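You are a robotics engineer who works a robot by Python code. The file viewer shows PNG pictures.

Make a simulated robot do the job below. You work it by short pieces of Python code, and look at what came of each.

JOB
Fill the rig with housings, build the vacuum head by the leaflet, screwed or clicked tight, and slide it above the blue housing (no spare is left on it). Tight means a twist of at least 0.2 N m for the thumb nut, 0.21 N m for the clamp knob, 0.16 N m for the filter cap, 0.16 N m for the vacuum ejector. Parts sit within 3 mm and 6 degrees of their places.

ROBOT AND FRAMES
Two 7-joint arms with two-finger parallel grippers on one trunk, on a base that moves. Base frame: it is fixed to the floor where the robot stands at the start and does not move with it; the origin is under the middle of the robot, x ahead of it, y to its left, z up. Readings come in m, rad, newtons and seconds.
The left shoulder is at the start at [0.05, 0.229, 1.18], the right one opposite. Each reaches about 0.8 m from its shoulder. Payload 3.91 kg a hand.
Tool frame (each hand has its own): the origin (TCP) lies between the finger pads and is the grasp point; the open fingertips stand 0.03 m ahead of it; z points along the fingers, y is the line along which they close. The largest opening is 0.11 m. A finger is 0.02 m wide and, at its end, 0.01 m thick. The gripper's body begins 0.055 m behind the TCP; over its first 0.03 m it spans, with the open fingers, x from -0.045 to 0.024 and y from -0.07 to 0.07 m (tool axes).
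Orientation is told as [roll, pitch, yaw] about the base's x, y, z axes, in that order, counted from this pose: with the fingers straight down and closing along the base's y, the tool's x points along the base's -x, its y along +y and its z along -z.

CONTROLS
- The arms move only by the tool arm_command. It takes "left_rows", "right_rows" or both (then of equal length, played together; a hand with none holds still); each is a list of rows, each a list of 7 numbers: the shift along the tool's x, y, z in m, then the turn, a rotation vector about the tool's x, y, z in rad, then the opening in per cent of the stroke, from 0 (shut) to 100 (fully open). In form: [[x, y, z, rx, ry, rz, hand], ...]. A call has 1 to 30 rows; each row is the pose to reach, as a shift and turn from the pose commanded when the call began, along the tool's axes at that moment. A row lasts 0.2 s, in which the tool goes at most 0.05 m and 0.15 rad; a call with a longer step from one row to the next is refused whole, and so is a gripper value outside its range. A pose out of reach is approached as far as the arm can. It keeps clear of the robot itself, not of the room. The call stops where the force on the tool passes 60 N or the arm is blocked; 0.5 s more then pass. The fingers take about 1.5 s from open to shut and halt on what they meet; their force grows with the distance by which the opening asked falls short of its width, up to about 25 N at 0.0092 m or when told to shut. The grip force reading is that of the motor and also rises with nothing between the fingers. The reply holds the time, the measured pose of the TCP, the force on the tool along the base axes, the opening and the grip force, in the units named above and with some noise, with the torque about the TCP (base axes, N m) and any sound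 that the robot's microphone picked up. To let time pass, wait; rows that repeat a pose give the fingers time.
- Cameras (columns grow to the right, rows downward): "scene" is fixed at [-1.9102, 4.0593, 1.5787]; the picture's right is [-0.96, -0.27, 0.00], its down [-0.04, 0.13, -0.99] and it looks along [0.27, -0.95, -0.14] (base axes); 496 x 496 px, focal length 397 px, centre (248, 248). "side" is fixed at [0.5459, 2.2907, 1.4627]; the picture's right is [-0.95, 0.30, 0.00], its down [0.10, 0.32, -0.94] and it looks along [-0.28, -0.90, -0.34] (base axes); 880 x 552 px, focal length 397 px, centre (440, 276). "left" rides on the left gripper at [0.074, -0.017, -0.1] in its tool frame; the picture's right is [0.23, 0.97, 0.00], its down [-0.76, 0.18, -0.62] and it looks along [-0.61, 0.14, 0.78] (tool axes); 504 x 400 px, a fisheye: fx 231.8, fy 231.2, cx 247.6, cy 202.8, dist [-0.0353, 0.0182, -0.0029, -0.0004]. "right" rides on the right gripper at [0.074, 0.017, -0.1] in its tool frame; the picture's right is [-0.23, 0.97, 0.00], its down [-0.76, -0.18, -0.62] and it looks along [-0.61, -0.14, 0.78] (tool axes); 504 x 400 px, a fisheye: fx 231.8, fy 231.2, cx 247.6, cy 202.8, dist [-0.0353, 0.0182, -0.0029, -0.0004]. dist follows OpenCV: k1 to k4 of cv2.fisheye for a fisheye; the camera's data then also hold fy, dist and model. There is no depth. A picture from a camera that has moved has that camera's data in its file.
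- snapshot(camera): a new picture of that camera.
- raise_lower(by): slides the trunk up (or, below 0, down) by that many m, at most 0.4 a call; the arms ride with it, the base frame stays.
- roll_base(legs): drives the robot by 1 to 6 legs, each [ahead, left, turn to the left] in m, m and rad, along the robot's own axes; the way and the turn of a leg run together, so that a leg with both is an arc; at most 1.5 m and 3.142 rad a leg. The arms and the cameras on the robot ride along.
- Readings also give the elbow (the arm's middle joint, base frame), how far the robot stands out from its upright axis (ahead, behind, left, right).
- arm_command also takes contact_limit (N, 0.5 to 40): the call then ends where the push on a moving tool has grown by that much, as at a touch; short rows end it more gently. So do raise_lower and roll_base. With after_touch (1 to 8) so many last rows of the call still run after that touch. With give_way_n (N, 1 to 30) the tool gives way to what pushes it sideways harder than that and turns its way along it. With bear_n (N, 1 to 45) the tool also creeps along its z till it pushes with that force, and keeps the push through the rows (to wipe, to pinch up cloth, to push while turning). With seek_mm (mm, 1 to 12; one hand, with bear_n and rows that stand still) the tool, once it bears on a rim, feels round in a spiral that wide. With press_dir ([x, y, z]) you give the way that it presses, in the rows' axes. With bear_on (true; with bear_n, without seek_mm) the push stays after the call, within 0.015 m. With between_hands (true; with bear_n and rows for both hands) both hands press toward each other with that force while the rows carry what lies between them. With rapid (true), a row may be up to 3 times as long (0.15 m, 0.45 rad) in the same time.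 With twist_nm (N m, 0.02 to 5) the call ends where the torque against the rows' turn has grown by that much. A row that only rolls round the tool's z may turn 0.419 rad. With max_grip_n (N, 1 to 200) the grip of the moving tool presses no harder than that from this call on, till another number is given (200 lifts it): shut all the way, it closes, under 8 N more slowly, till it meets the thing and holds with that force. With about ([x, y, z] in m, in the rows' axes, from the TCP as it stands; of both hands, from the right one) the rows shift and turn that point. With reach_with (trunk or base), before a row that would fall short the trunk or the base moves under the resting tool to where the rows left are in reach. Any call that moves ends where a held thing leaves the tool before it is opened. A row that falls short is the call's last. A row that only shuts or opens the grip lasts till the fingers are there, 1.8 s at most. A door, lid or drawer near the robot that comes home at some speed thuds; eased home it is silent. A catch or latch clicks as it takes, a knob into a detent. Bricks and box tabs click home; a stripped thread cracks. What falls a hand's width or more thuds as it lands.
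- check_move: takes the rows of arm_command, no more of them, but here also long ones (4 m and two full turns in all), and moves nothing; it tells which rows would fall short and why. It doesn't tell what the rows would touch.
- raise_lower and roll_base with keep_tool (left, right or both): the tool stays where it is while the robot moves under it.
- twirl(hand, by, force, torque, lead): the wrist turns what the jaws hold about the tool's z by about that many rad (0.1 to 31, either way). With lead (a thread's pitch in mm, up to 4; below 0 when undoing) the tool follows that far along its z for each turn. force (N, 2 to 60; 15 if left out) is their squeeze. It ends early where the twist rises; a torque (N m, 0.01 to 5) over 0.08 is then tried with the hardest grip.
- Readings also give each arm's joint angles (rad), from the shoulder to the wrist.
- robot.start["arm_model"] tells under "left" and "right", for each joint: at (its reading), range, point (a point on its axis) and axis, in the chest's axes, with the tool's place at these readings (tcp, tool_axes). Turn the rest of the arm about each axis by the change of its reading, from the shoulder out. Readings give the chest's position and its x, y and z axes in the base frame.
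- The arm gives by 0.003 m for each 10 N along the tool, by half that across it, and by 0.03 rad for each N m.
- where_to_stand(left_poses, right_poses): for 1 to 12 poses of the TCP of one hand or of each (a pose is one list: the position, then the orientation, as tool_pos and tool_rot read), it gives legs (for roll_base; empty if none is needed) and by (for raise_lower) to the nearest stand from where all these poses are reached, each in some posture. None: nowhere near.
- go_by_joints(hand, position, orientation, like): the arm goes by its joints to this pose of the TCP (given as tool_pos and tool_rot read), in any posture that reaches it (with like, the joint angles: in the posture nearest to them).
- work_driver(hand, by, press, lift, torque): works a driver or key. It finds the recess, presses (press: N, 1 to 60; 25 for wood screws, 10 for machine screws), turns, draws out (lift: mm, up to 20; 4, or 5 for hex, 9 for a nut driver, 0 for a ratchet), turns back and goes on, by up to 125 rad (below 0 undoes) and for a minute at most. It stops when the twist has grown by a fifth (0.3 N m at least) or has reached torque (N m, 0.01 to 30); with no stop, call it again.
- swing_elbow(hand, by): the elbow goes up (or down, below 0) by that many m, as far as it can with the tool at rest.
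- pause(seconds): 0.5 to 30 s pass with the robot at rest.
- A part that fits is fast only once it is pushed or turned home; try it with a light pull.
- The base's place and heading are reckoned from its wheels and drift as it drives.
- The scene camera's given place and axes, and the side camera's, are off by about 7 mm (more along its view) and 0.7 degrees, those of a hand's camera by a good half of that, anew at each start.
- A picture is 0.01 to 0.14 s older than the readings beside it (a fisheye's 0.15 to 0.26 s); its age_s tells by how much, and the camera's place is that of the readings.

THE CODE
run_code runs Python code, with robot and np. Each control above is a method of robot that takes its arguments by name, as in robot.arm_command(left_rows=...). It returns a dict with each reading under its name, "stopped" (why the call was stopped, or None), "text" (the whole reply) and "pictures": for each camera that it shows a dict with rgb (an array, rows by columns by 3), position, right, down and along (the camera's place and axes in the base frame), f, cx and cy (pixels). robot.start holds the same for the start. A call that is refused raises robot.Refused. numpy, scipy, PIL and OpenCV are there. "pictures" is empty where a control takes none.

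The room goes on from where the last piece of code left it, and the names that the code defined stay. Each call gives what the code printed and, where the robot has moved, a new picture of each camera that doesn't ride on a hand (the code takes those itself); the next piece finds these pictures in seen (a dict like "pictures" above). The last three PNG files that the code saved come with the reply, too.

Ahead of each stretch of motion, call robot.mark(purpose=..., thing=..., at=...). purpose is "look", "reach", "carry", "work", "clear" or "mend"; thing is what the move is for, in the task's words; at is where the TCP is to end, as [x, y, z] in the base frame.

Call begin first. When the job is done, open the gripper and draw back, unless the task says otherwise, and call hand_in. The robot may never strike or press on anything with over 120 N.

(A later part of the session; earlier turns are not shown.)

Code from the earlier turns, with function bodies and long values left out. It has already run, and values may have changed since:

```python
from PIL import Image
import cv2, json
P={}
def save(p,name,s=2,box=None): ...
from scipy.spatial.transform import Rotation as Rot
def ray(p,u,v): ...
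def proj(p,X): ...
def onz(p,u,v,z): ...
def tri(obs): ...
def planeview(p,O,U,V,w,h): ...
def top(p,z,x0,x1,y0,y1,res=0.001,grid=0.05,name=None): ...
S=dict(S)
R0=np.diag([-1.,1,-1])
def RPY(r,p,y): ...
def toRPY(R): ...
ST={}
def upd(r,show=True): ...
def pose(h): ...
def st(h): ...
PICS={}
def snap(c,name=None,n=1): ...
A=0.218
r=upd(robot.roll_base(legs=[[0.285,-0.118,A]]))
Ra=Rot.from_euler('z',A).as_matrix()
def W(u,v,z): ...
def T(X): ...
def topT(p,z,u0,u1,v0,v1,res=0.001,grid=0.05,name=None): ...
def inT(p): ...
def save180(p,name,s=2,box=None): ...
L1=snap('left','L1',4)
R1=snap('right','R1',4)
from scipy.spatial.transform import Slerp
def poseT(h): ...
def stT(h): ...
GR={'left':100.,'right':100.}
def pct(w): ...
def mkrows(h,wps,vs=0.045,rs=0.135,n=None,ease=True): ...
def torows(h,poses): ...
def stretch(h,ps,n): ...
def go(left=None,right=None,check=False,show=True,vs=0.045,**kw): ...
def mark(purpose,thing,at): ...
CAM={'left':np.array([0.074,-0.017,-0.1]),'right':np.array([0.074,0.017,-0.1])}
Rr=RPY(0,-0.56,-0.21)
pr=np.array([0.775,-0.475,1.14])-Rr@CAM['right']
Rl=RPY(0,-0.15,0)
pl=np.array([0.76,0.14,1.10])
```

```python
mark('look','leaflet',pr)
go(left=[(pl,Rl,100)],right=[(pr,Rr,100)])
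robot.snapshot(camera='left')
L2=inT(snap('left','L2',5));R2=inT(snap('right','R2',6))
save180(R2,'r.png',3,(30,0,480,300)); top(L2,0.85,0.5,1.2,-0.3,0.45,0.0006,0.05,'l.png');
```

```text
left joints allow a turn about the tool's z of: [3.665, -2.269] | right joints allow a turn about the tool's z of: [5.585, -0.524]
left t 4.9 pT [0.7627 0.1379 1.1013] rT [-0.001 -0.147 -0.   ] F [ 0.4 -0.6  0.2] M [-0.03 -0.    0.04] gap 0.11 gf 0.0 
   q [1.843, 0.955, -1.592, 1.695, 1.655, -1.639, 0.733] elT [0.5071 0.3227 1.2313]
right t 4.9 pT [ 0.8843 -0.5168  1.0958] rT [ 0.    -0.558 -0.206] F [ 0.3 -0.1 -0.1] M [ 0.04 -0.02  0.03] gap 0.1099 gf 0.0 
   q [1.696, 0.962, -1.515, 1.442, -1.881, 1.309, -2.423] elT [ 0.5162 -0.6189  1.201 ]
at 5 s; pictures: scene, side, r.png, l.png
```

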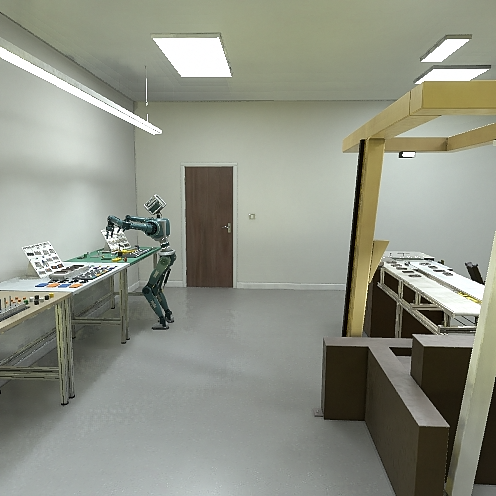

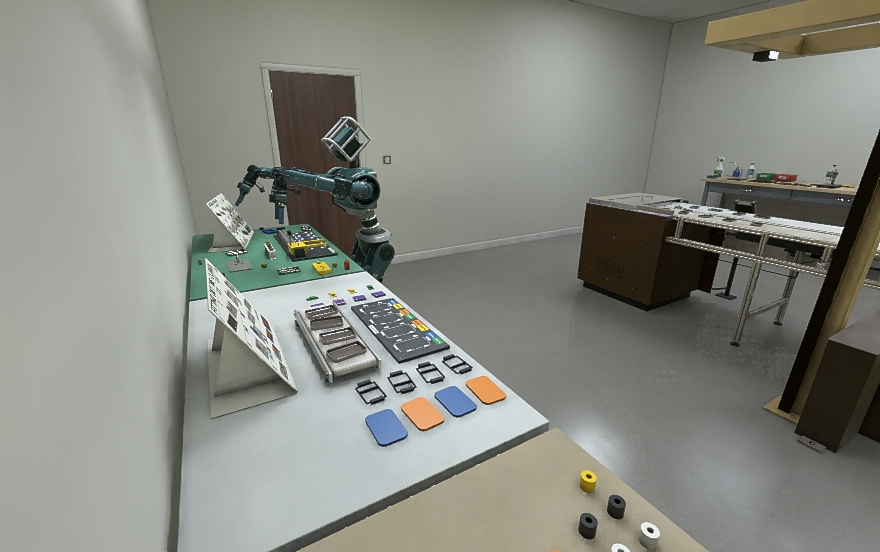

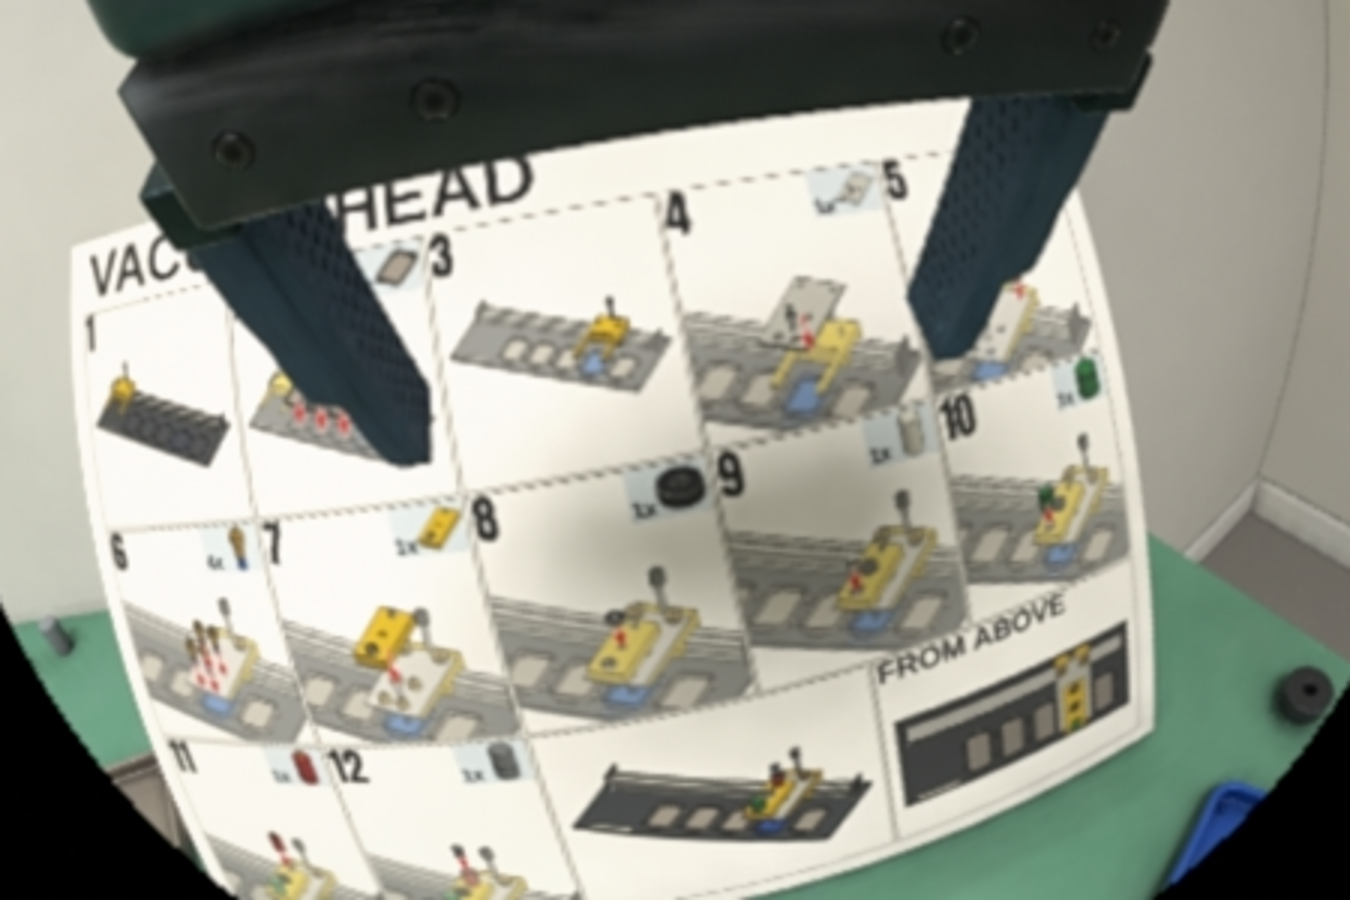

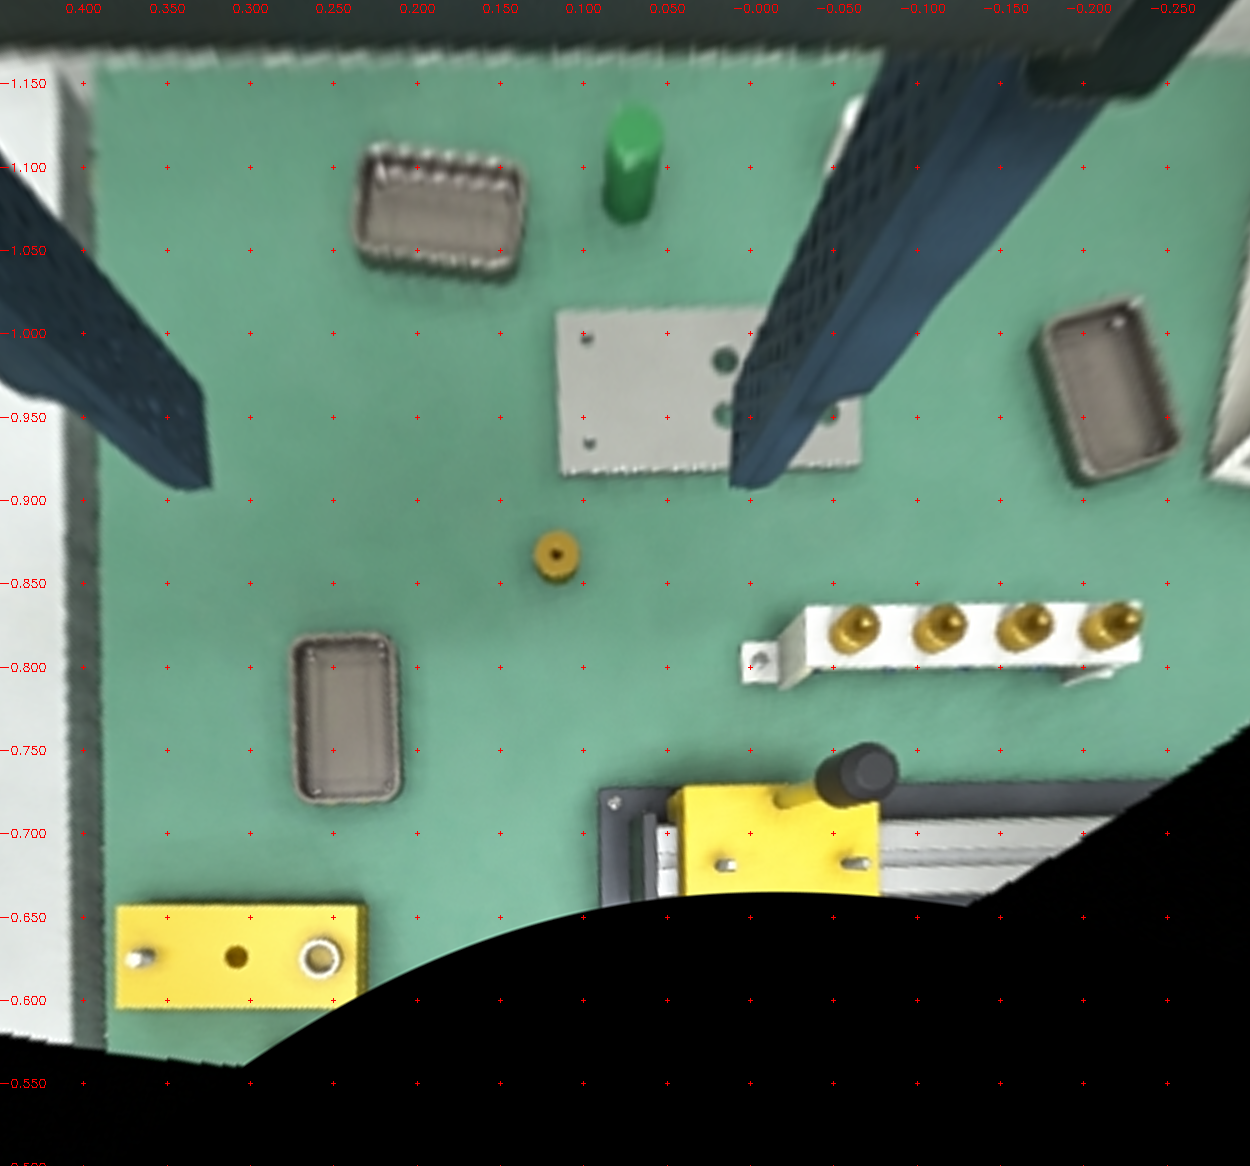

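```python
for k in('L1','R1'): globals()[k]=inT(PICS[k])
ST_=inT(S)
def un(x,y,s=3,box=(30,0,480,300)): return box[2]-x/s-0.5, box[3]-y/s-0.5
TL,e=tri([(R2,*un(72,245)),(ST_,180+131/5,170+165/5)]);print(TL,e)
BR=onz(R2,*un(1155,735),0.853);print(BR)
BR2=np.array([0.835,-0.705,0.85]); print(tri([(R2,*un(1155,735)),(R1,*proj(R1,BR2))]))
BL=np.array([0.918,-0.279,0.853])
ex=(BR-BL);ex/=np.linalg.norm(ex); ey=BL-TL; print(ey@ex,np.linalg.norm(ey)); ey-=ex*(ey@ex); H=np.linalg.norm(ey); ey/=H
LO=BL-ey*H
def leaf(p,name,x0=-0.01,x1=0.44,y0=-0.01,y1=0.32,res=0.0003):
    im=planeview(p,LO+ex*x0+ey*y0,ex*res,ey*res,int((x1-x0)/res),int((y1-y0)/res)); Image.fromarray(im).save(name)
leaf(R2,'a.png'); leaf(R1,'b.png',y0=0.15)
save180(L2,'l.png',3,(30,0,480,300))
print(LO,ex,ey)
```

```text
[ 1.0427 -0.3172  1.1192] [[-0.1, -1.1], [-0.1, -0.3]]
[ 0.8245 -0.6891  0.853 ]
(array([ 0.8203, -0.6729,  0.8754]), [[-0.4, 0.1], [0.2, 0.1]])
-0.009497672697518778 0.29646643063584194
[ 1.0449 -0.3079  1.1192] [-0.2222 -0.975   0.    ] [-0.4281  0.0976 -0.8984]
at 5 s; pictures: a.png, b.png, l.png
```

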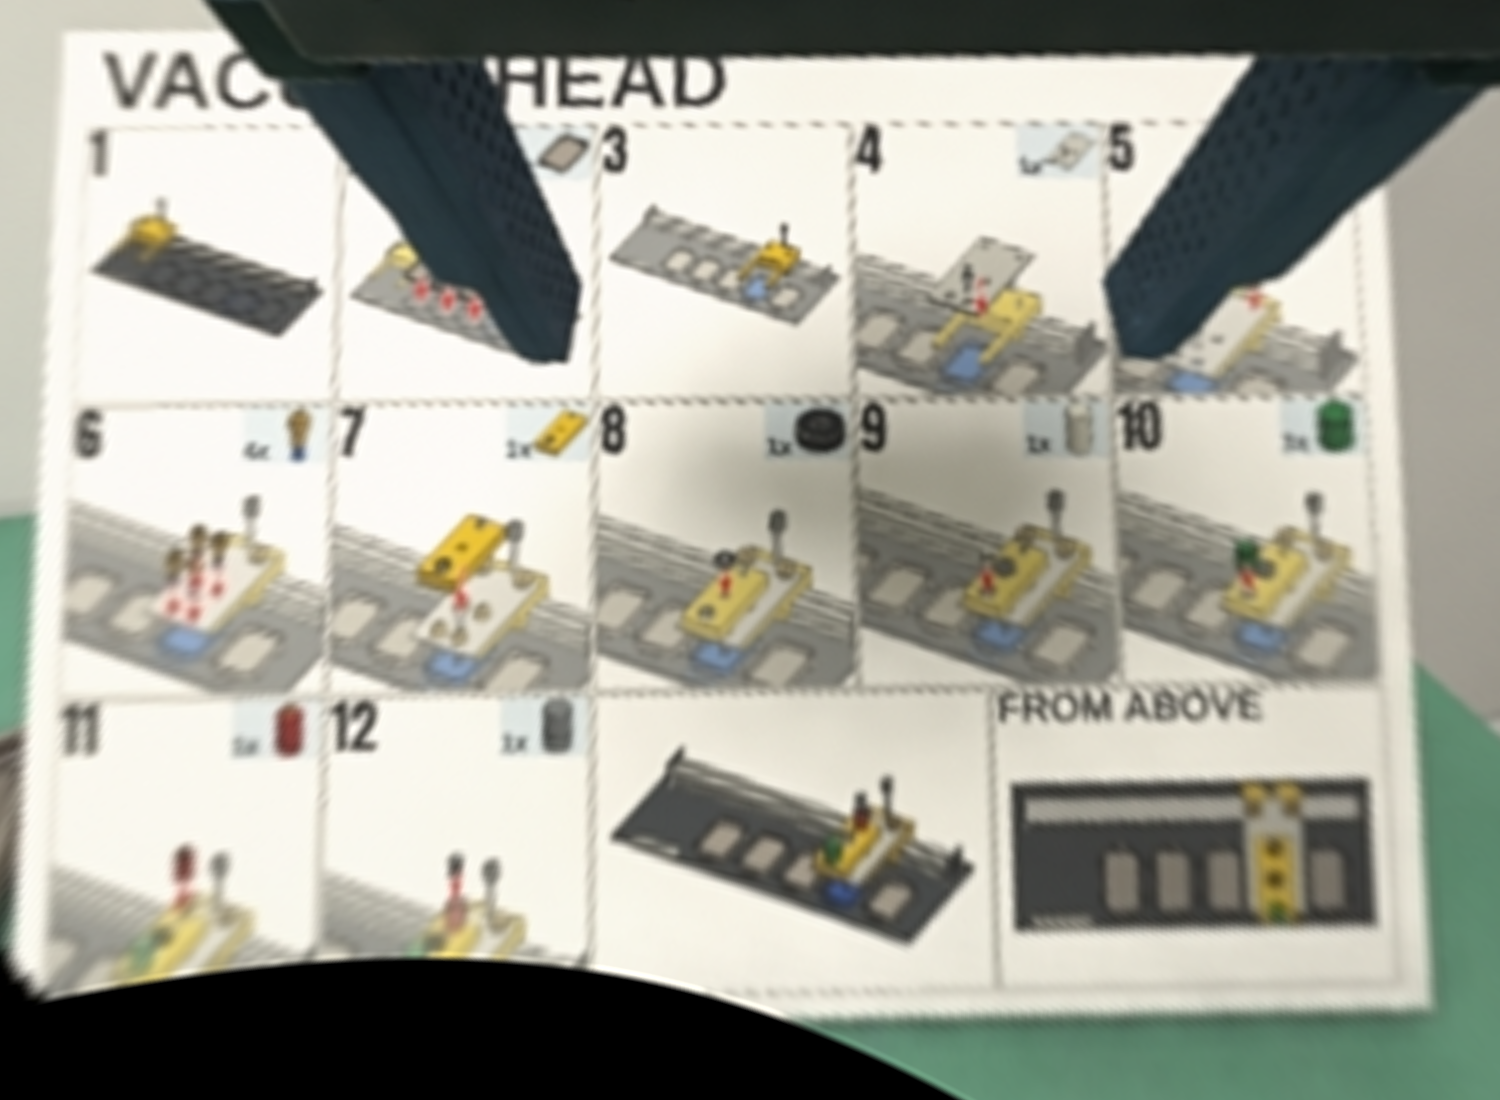

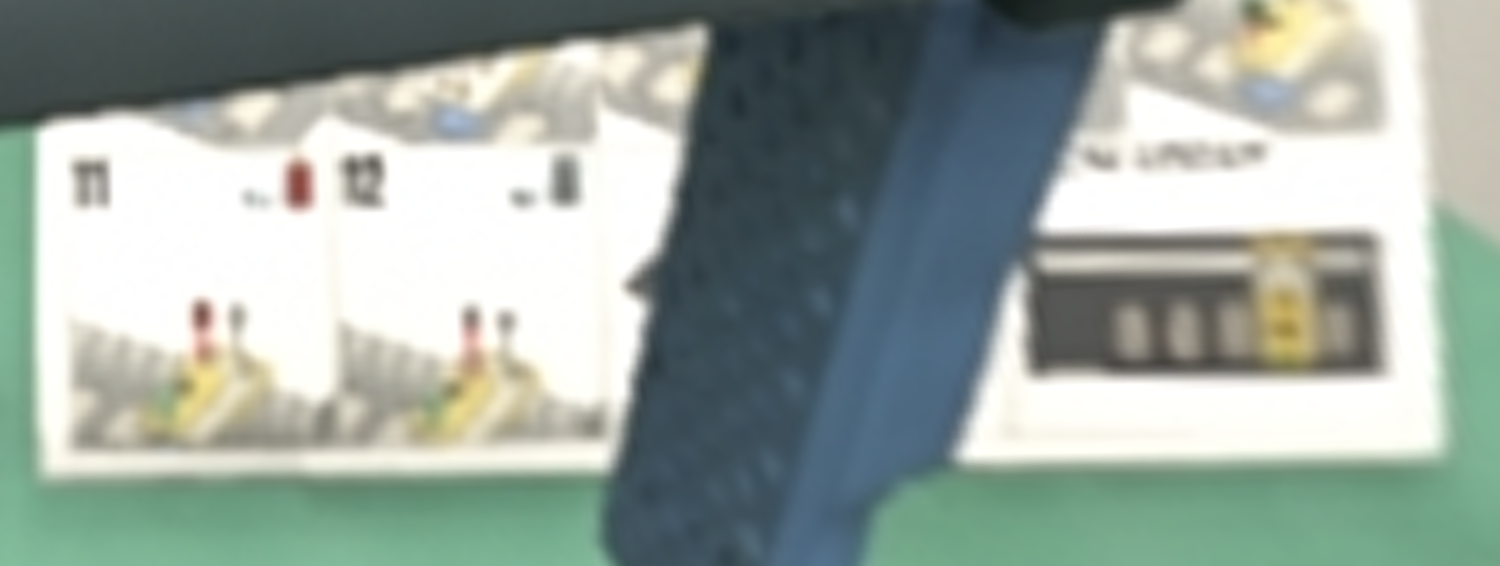

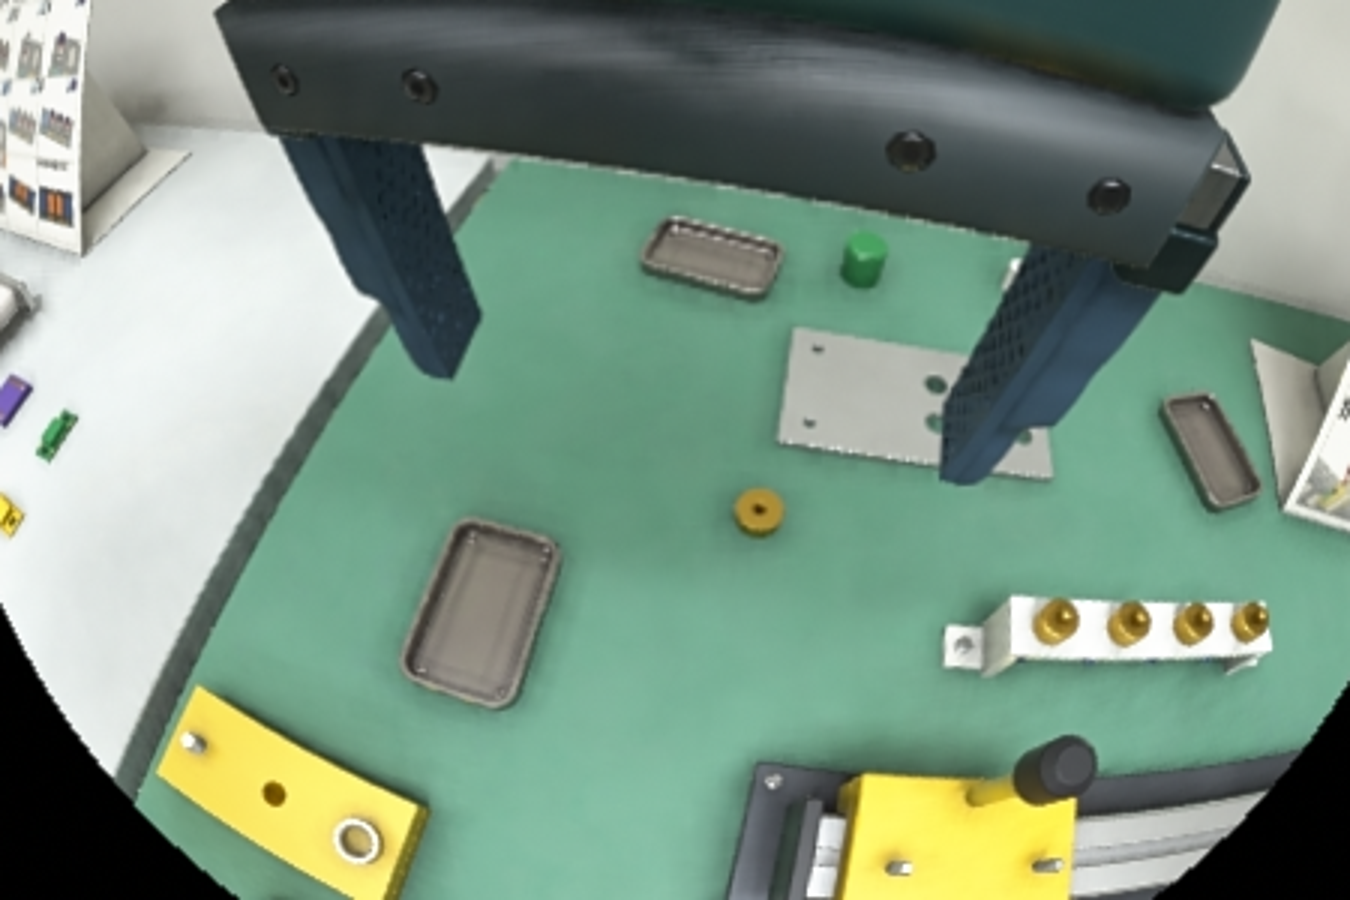

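```python
print(ST['last']['text'])
for i in range(4):
    r=robot.snapshot(camera='left'); p=r['pictures']['left']; print(p['position'],p['along'],p['right'])
print(r['text'], r.keys())
for h in('left','right'):
    p=inT(snap(h)); tp,tR=poseT(h)
    print(h,tR.T@(p['position']-tp),tR.T@p['right'],tR.T@p['down'],tR.T@p['along'])
def crop(p,cx,cy,hw,hh=None,s=10,grid=10,pts=None):
    hh=hh or hw; x0=int(round(cx-hw));y0=int(round(cy-hh))
    M=np.array([[s,0,-x0*s+(s-1)/2],[0,s,-y0*s+(s-1)/2]],float)
    im=cv2.warpAffine(np.ascontiguousarray(p['rgb']),M,(2*hw*s,2*hh*s),flags=cv2.INTER_CUBIC)
    f=lambda x,y:(int(round((x-x0)*s+(s-1)/2)),int(round((y-y0)*s+(s-1)/2)))
    if grid:
        for x in range(-(-x0//grid)*grid,x0+2*hw,grid):
            cv2.putText(im,str(x),(f(x,0)[0]-12,12),0,0.4,(255,0,0),1)
            for y in range(-(-y0//grid)*grid,y0+2*hh,grid): cv2.drawMarker(im,f(x,y),(255,0,0),cv2.MARKER_CROSS,5,1)
        for y in range(-(-y0//grid)*grid,y0+2*hh,grid): cv2.putText(im,str(y),(0,f(0,y)[1]+4),0,0.4,(255,0,0),1)
    if pts is not None:
        for x,y in np.reshape(pts,(-1,2)): cv2.circle(im,f(x,y),2,(255,0,255),-1)
    return im
def sv(im,name): Image.fromarray(im).save(name)
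def fingerpts(p,h,gap):
    tp,tR=poseT(h)
    return proj(p,np.array([tp+tR@np.array([x,s*(gap/2+t),0.03]) for s in(-1,1) for x in(-.01,.01) for t in(0,.01)]))
sv(np.vstack([np.hstack([crop(p,c[0],c[1],30,s=10,pts=fingerpts(p,h,0.11)) for c in cs]) for p,h,cs in((L2,'left',[(155,155),(335,190)]),(R2,'right',[(160,195),(345,160)]))]),'a.png')
```

```text
t: 4.9
left_tool_pos: [0.7148, 0.2996, 1.1013]
left_tool_rot: [-0.001, -0.147, 0.218]
left_ft_force: [0.5, -0.5, 0.2]
left_moment: [-0.03, -0.01, 0.04]
left_finger_gap: 0.11
left_grasp_force: 0.0
left_joint angles: [1.843, 0.955, -1.592, 1.695, 1.655, -1.639, 0.733]
left_elbow: [0.4253, 0.4247, 1.2313]
right_tool_pos: [0.9751, -0.3133, 1.0958]
right_tool_rot: [0.0, -0.558, 0.012]
right_ft_force: [0.3, 0.0, -0.1]
right_moment: [0.04, -0.01, 0.03]
right_finger_gap: 0.1099
right_grasp_force: 0.0
right_joint angles: [1.696, 0.962, -1.515, 1.442, -1.881, 1.309, -2.423]
right_elbow: [0.6378, -0.4926, 1.201]
left joints allow a turn about the tool's z of: [3.665, -2.269]
right joints allow a turn about the tool's z of: [5.585, -0.524]
trunk travel left (down, up): [-0.4, 0.103]
robot x, y, heading: [0.293, -0.088, 0.222]
stands out: [0.648, 0.295, 0.533, 0.533]
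chest position: [0.2951, -0.087, 1.1801]
chest axes: [[0.9748, 0.2231, 0.0], [-0.2231, 0.9748, 0.0], [0.0, 0.0, 1.0]]
[0.6331 0.2643 1.1896] [ 0.6702  0.2906 -0.6828] [-0.4289  0.9026 -0.0367]
[0.6331 0.2643 1.1896] [ 0.6702  0.2906 -0.6828] [-0.4289  0.9026 -0.0367]
[0.6331 0.2643 1.1896] [ 0.6702  0.2906 -0.6828] [-0.4289  0.9026 -0.0367]
[0.6331 0.2643 1.1896] [ 0.6702  0.2906 -0.6828] [-0.4289  0.9026 -0.0367]
taken dict_keys(['stopped', 'text', 'taken', 'pictures'])
left [ 0.0735 -0.0169 -0.1001] [0.2265 0.974  0.0026] [-0.7599  0.1783 -0.6252] [-0.6094  0.1396  0.7803]
right [ 0.0755  0.0167 -0.0987] [-0.2277  0.9737  0.0015] [-0.762  -0.1773 -0.6228] [-0.6062 -0.143   0.7824]
at 5 s; pictures: a.png
```

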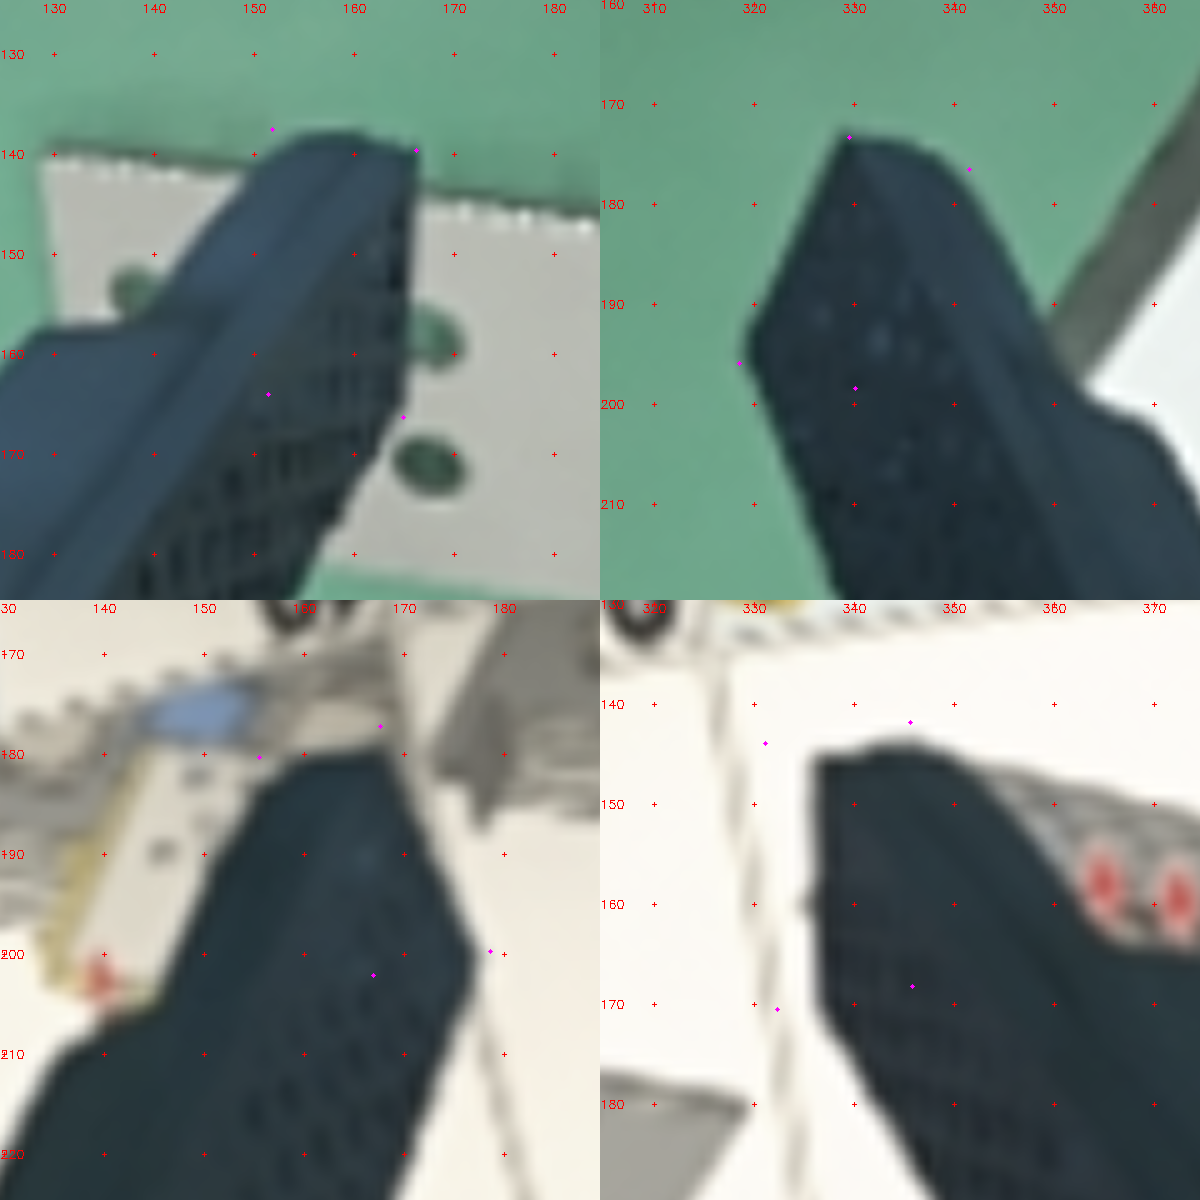

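```python
from scipy.optimize import least_squares
from scipy.ndimage import map_coordinates, gaussian_filter
def camM(p): return np.stack([p['right'],p['down'],p['along']],1)
# nominal mounts
def nomR(s):
    r=np.array([0.2272*s,0.9738,0]); a=np.array([-0.6075,0.1417*s,0.7816]); r/=np.linalg.norm(r); a-=r*(a@r); a/=np.linalg.norm(a)
    return np.stack([r,np.cross(a,r),a],1)
NOM={'left':(np.array([0.0742,-0.0172,-0.1002]),nomR(1)),'right':(np.array([0.0742,0.0172,-0.1002]),nomR(-1))}
CAL={'left':np.zeros(6),'right':np.zeros(6)}
def toolof(p,h):
    t,Rm=NOM[h]; M=camM(p); U,_,Vt=np.linalg.svd(M); M=U@Vt
    Rt=M@Rm.T; return np.array(p['position'])-Rt@t,Rt
def camfrom(p,h,tp,Rt,cal=None):
    cal=CAL[h] if cal is None else cal
    t,Rm=NOM[h]; M=Rt@Rot.from_rotvec(cal[3:]).as_matrix()@Rm
    q=dict(p); q['position']=tp+Rt@(t+cal[:3]); q['right'],q['down'],q['along']=M.T; q['tp'],q['tR']=tp,Rt; q['h']=h
    return q
def edgefind(p,pts,tang,rng=3,sign=0,img=None):
    """pts,tang: 2D; returns offsets along the normal and strengths"""
    im=p['rgb'].astype(float) if img is None else img
    if im.ndim==2: im=im[...,None]
    n=np.stack([-tang[:,1],tang[:,0]],1); n/=np.linalg.norm(n,axis=1)[:,None]; t=np.stack([n[:,1],-n[:,0]],1)
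    s=np.arange(-rng-1,rng+1.01,0.25)
    prof=0
    for a in(-1,0,1):
        Q=pts[:,None]+s[None,:,None]*n[:,None]+a*0.7*t[:,None]
        prof=prof+np.stack([map_coordinates(im[...,c],[Q[...,1],Q[...,0]],order=3,mode='nearest') for c in range(im.shape[2])],-1)/3
    g=prof[:,4:]-prof[:,:-4]; ss=s[2:-2]
    g=np.linalg.norm(g,axis=-1) if sign==0 else sign*g.mean(-1)
    k=np.clip(g[:,1:-1].argmax(1)+1,1,len(ss)-2); i=np.arange(len(pts))
    a,b,c=g[i,k-1],g[i,k],g[i,k+1]; d=np.clip(0.5*(a-c)/np.minimum(a-2*b+c,-1e-6),-1,1)
    off=ss[k]+d*0.25
    return pts+off[:,None]*n,n,b
FC={'left':[((.01,-.055,.03),(166.4,139.7)),((-.01,-.055,.03),(165.0,164.8)),((.01,.055,.03),(328.8,172.5)),((-.01,.055,.03),(318.9,194.2))],
    'right':[((.01,-.055,.03),(168.3,179.5)),((-.01,-.055,.03),(177.4,201)),((.01,.055,.03),(335.8,145.5)),((-.01,.055,.03),(336.2,170.3))]}
for h,p in(('left',L2),('right',R2)):
    def res(c):
        q=camfrom(p,h,np.zeros(3),np.eye(3),c)
        return np.r_[np.concatenate([(proj(q,X)-uv)/0.5 for X,uv in FC[h]]),c[:3]/0.003,c[3:]/0.005]
    s=least_squares(res,np.zeros(6)); CAL[h]=s.x; print(h,s.x,s.fun.round(1))
    print(toolof(p,h)[0]-poseT(h)[0], Rot.from_matrix(toolof(p,h)[1].T@poseT(h)[1]).as_rotvec())
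rows=[]
for h,p,cs in(('left',L1,[(140,180),(345,205)]),('right',R1,[(145,215),(360,185)])):
    q=camfrom(p,h,np.zeros(3),np.eye(3))
    pts=proj(q,np.array([[x,s*.055,z] for x in(-.01,.01) for s in(-1,1) for z in np.arange(.03,-.05,-.005)]))
    rows.append(np.hstack([crop(p,c[0],c[1],50,s=7,pts=pts) for c in cs]))
sv(np.vstack(rows),'a.png')
```

```text
left [-0.0009  0.0001 -0.0008 -0.0006 -0.0019  0.0026] [ 0.2 -1.6  0.3  1.5  0.7 -0.8 -1.2  1.  -0.3  0.  -0.3 -0.1 -0.4  0.5]
[0.0009 0.     0.0002] [-0.0021  0.0024 -0.0008]
right [ 0.0006 -0.0025  0.0055 -0.0017 -0.0009  0.0006] [-1.8 -1.7  2.7  1.1 -0.9 -1.9  0.   2.6  0.2 -0.8  1.8 -0.3 -0.2  0.1]
[-0.0005 -0.0006 -0.0021] [-0.0012 -0.0016 -0.0005]
at 5 s; pictures: a.png
```

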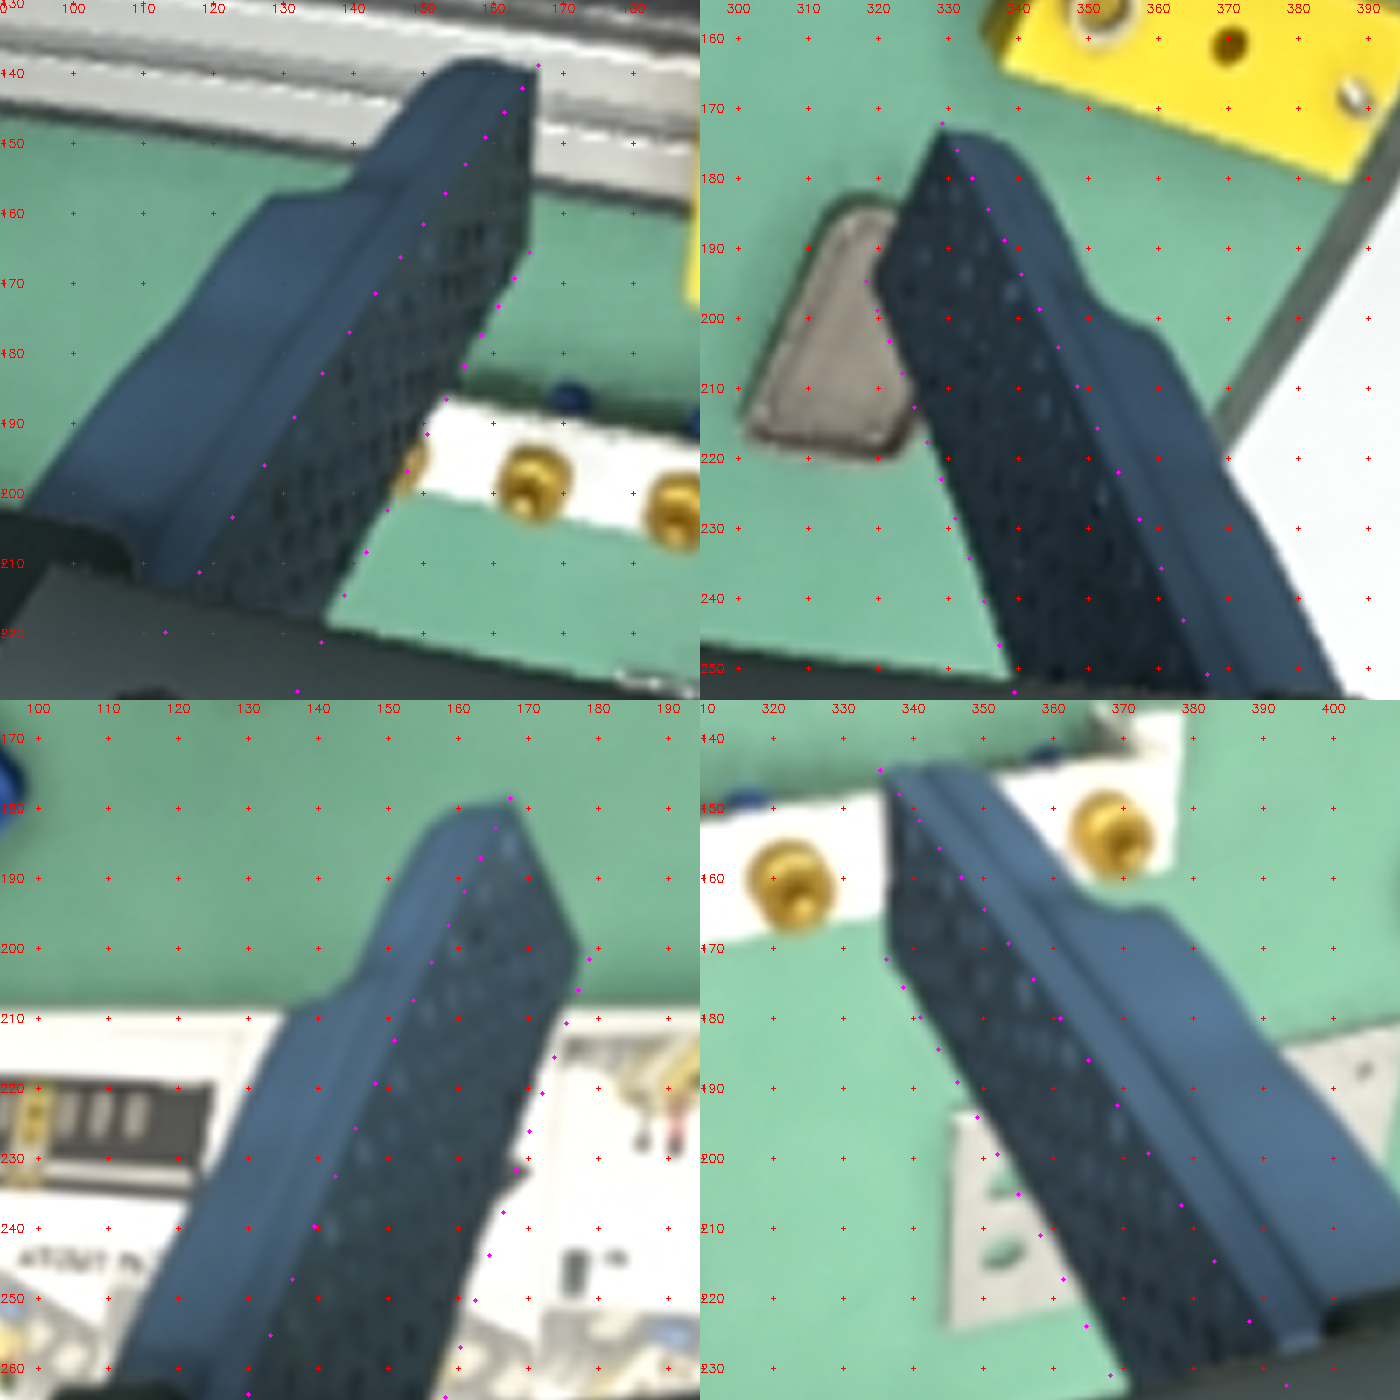

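```python
V={}   # name -> (raw picture in T, hand, stand)
STAND=1
def addview(name,p,h,stand=None): V[name]=(p,h,STAND if stand is None else stand)
addview('L0',inT(P['left']),'left',0);addview('R0',inT(P['right']),'right',0)
for k,h in(('L1','left'),('R1','right'),('L2','left'),('R2','right')): addview(k,inT(PICS[k]),h,1)
VOFF={}
def view(name,cal=None,off=None):
    p,h,s=V[name]; tp,Rt=toolof(p,h)
    off=VOFF.get(name,np.zeros(6)) if off is None else off
    return camfrom(p,h,tp+off[:3],Rot.from_rotvec(off[3:]).as_matrix()@Rt,cal)
def blob(p,x,y,r=7):
    g=p['rgb'].astype(float).mean(2)
    for _ in range(4):
        yy,xx=np.mgrid[int(y)-r-2:int(y)+r+3,int(x)-r-2:int(x)+r+3]; v=g[yy,xx]; d=np.hypot(xx-x,yy-y)
        ring=(d>r-1)&(d<=r+1); Aa=np.c_[np.ones(ring.sum()),xx[ring]-x,yy[ring]-y]; c=np.linalg.lstsq(Aa,v[ring],rcond=None)[0]
        bg=c[0]+c[1]*(xx-x)+c[2]*(yy-y); w=np.clip((bg-v)/bg-0.12,0,0.2)*(d<=r)
        x,y=(w*xx).sum()/w.sum(),(w*yy).sum()/w.sum()
    return x,y
SC={'left':[(275,586),(440,623),(849,677),(962,683)],'right':[(280,720),(399,720),(837,666),(1004,623)]}
rows=[]
for h,p in(('left',L1),('right',R1)):
    SC[h]=[blob(p,x/2.5-.3,y/2.5-.3,r) for (x,y),r in zip(SC[h],(10,11,9,8) if h=='left' else (8,9,11,10))]
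    rows.append(np.hstack([crop(p,x,y,15,s=10,pts=[x,y],grid=5) for x,y in SC[h]]))
print(SC); sv(np.vstack(rows),'a.png')
top(view('L1'),0.86,0.45,0.95,-0.55,0.4,0.00065,0.05,'b.png');top(view('R1'),0.86,0.45,0.95,-0.8,0.15,0.00065,0.05,'c.png');
```

```text
{'left': [(np.float64(109.86216899047514), np.float64(233.6829231227042)), (np.float64(175.83565629274747), np.float64(248.93738216902472)), (np.float64(339.4057542173537), np.float64(270.30329800993746)), (np.float64(384.246685590266), np.float64(272.4577387721439))], 'right': [(np.float64(111.33237142671977), np.float64(287.1040574946366)), (np.float64(159.1353554137465), np.float64(287.18595453345665)), (np.float64(334.42128511189696), np.float64(266.3397785732698)), (np.float64(401.45341782676206), np.float64(249.0020258465199))]}
at 5 s; pictures: a.png, b.png, c.png
```

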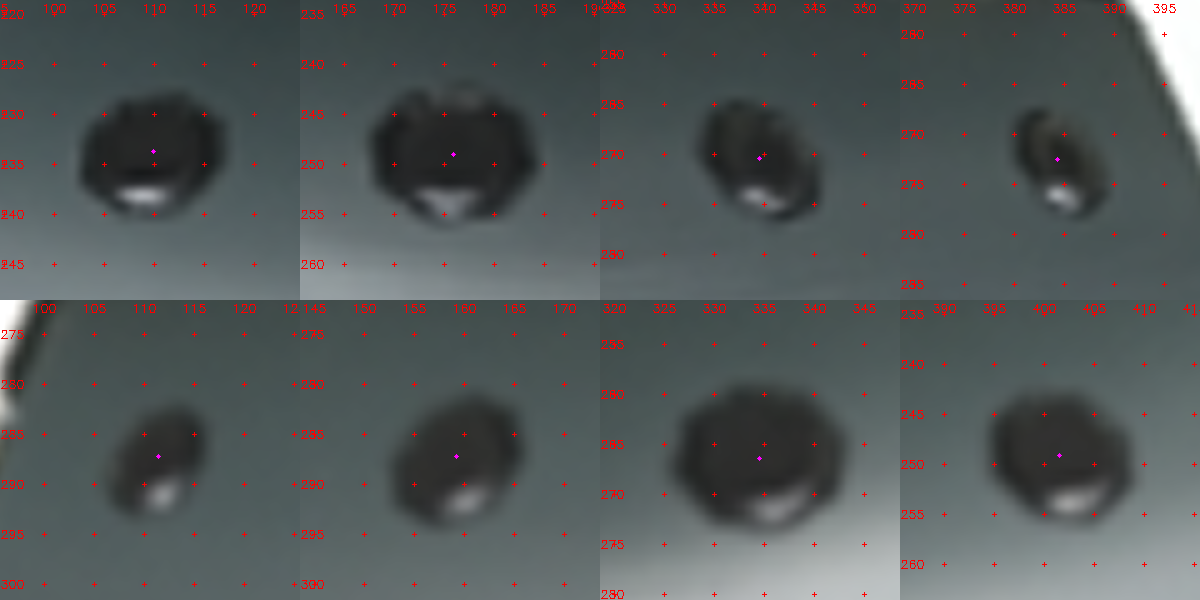

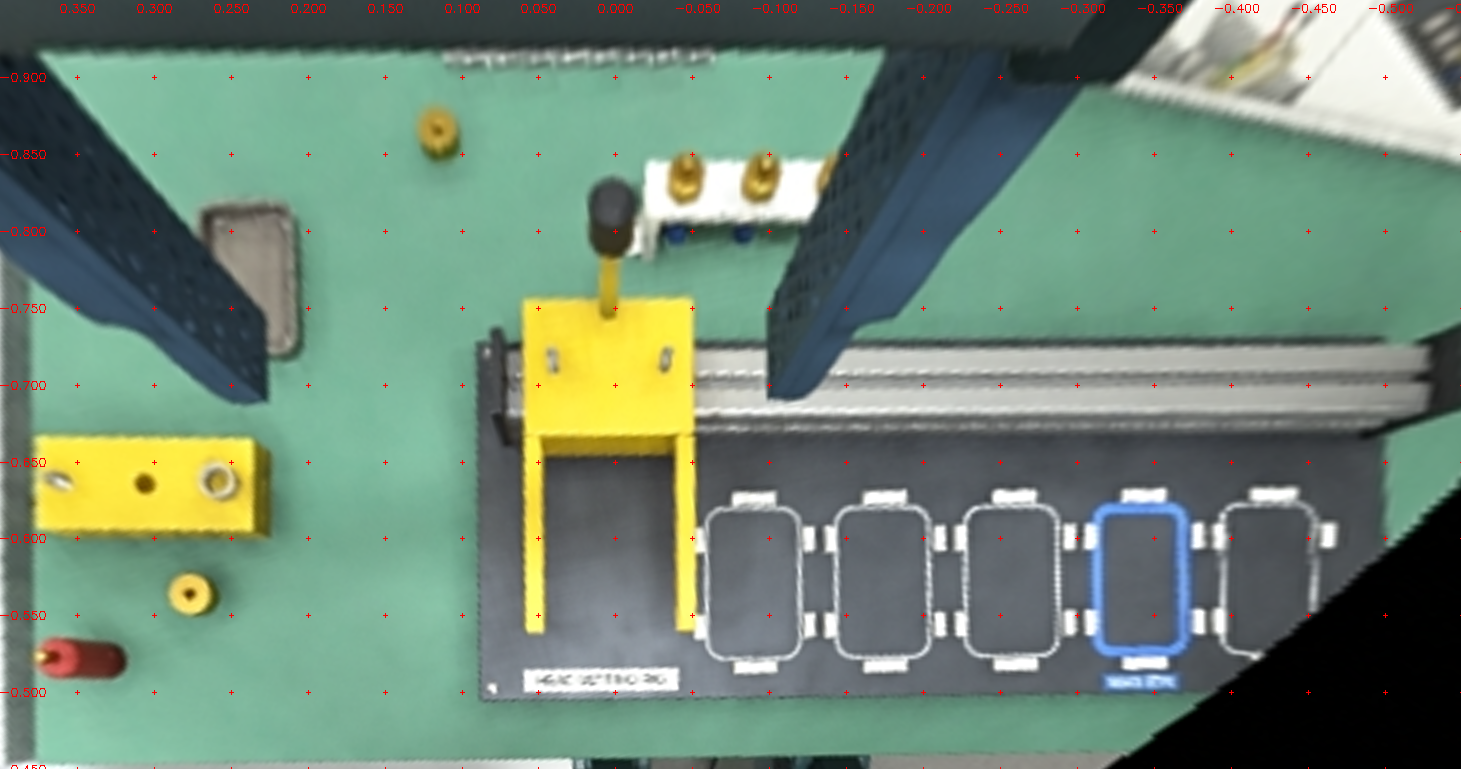

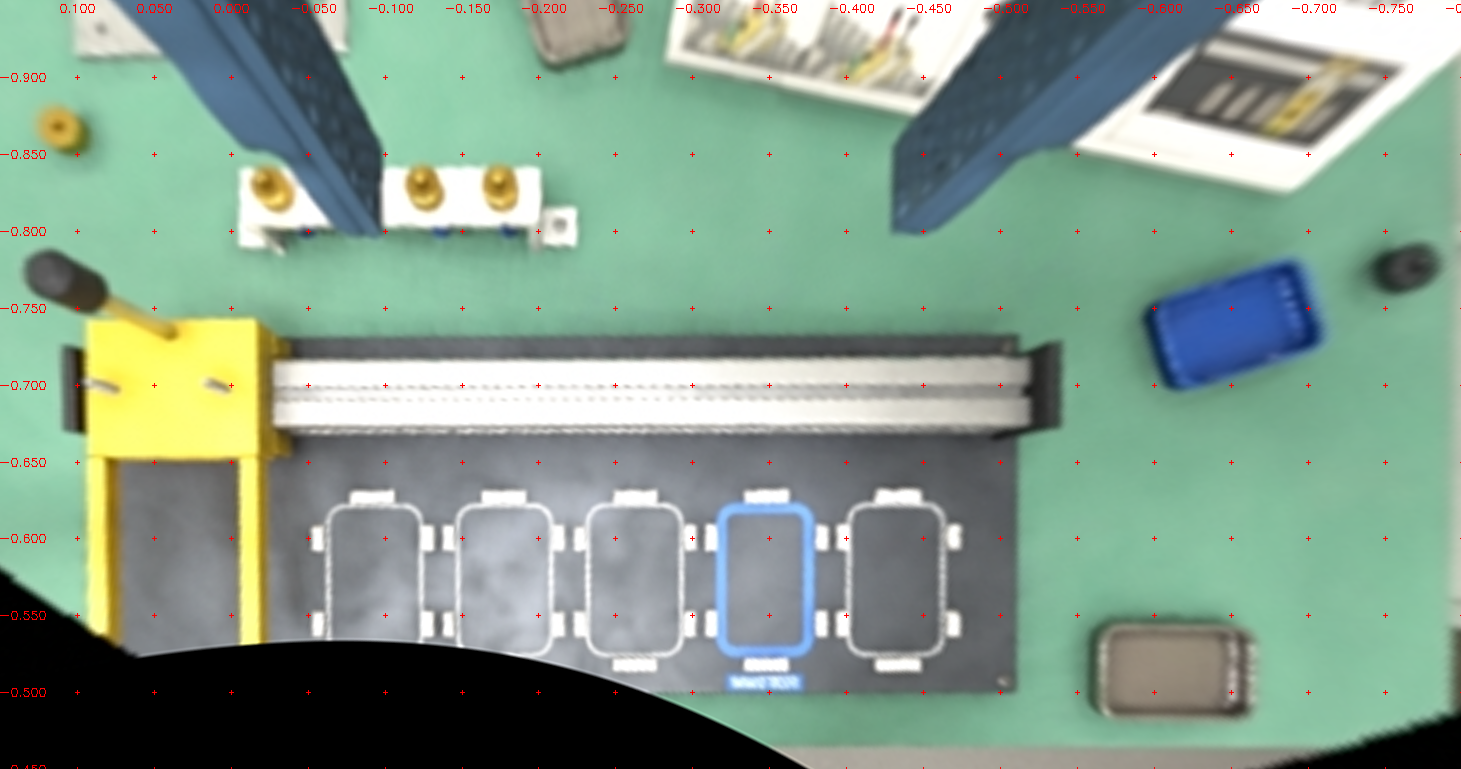

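```python
SC={'left':[(109.9,234.1),(175.9,249.1),(339.6,270.5),(384.7,273.0)],'right':[(111.2,287.6),(159.2,287.5),(334.4,266.4),(401.6,249.4)]}
def rp(p,z,u1,v1,res,j,i): return proj(p,[u1-i*res,v1-j*res,z])
vL1,vR1=view('L1'),view('R1')
def a1(j,i): return (vL1,*rp(vL1,0.86,0.95,0.4,0.00065,j,i))
def b1(j,i): return (vR1,*rp(vR1,0.86,0.95,0.15,0.00065,j,i))
def l2(j,i): return (view('L2'),*rp(L2,0.85,1.2,0.45,0.0006,j,i))
LM={}
for k,o in dict(mhole=[a1(145,483),l2(236,957)],mring=[a1(218,480),l2(320,957)],nutA=[a1(438,129),l2(556,554),b1(58,126)],
  cBL=[a1(523,298),b1(86,319),l2(683,785)],cBR=[a1(693,298),b1(258,320)],cFL=[a1(524,435),b1(88,456)],cFR=[a1(694,434),b1(258,456)],
  scrBL=[a1(487,352),l2(615,802)],ph1=[l2(589,442),b1(102,28)],htop=[a1(612,200),b1(47,272),l2(873,771)],
  t0=[a1(754,498),b1(372,497)],t3=[a1(1143,495),b1(766,496)],t3f=[a1(1145,663),b1(766,664)],t4=[a1(1274,494),b1(898,496)]).items():
    X,e=tri(o); print(k,X,e); LM[k]=X
```

```text
mhole [0.6311 0.2958 0.8739] [[0.2, 0.0], [-0.3, -0.1]]
mring [0.6316 0.2473 0.878 ] [[0.2, 0.0], [-0.3, -0.0]]
nutA [0.8692 0.1161 0.8557] [[-0.0, -0.3], [-0.5, 1.3], [0.1, -0.7]]
cBL [0.7231 0.0537 0.9089] [[-0.0, -0.5], [0.3, -0.7], [-0.7, 1.6]]
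cBR [ 0.725  -0.0429  0.9069] [[-0.0, -0.2], [0.1, 0.2]]
cFL [0.6473 0.0537 0.9067] [[0.0, 0.0], [-0.0, -0.0]]
cFR [ 0.6473 -0.0433  0.9074] [[-0.0, -0.1], [0.0, 0.1]]
scrBL [0.7185 0.0828 0.8646] [[0.1, -0.0], [-0.1, 0.1]]
ph1 [0.9433 0.0956 0.8445] [[-0.2, 0.8], [-0.0, -0.6]]
htop [0.7146 0.0048 0.9872] [[-0.5, -0.4], [0.4, -0.6], [0.1, 1.3]]
t0 [ 0.6272 -0.0908  0.8573] [[-0.0, -0.0], [0.0, 0.0]]
t3 [ 0.6292 -0.3495  0.8536] [[-0.2, -0.5], [0.5, 0.5]]
t3f [ 0.5184 -0.3488  0.8558] [[-0.2, -0.4], [0.4, 0.4]]
t4 [ 0.6295 -0.4364  0.8536] [[-0.3, -0.6], [0.7, 0.6]]
at 5 s; pictures: none, as the robot has not moved
```

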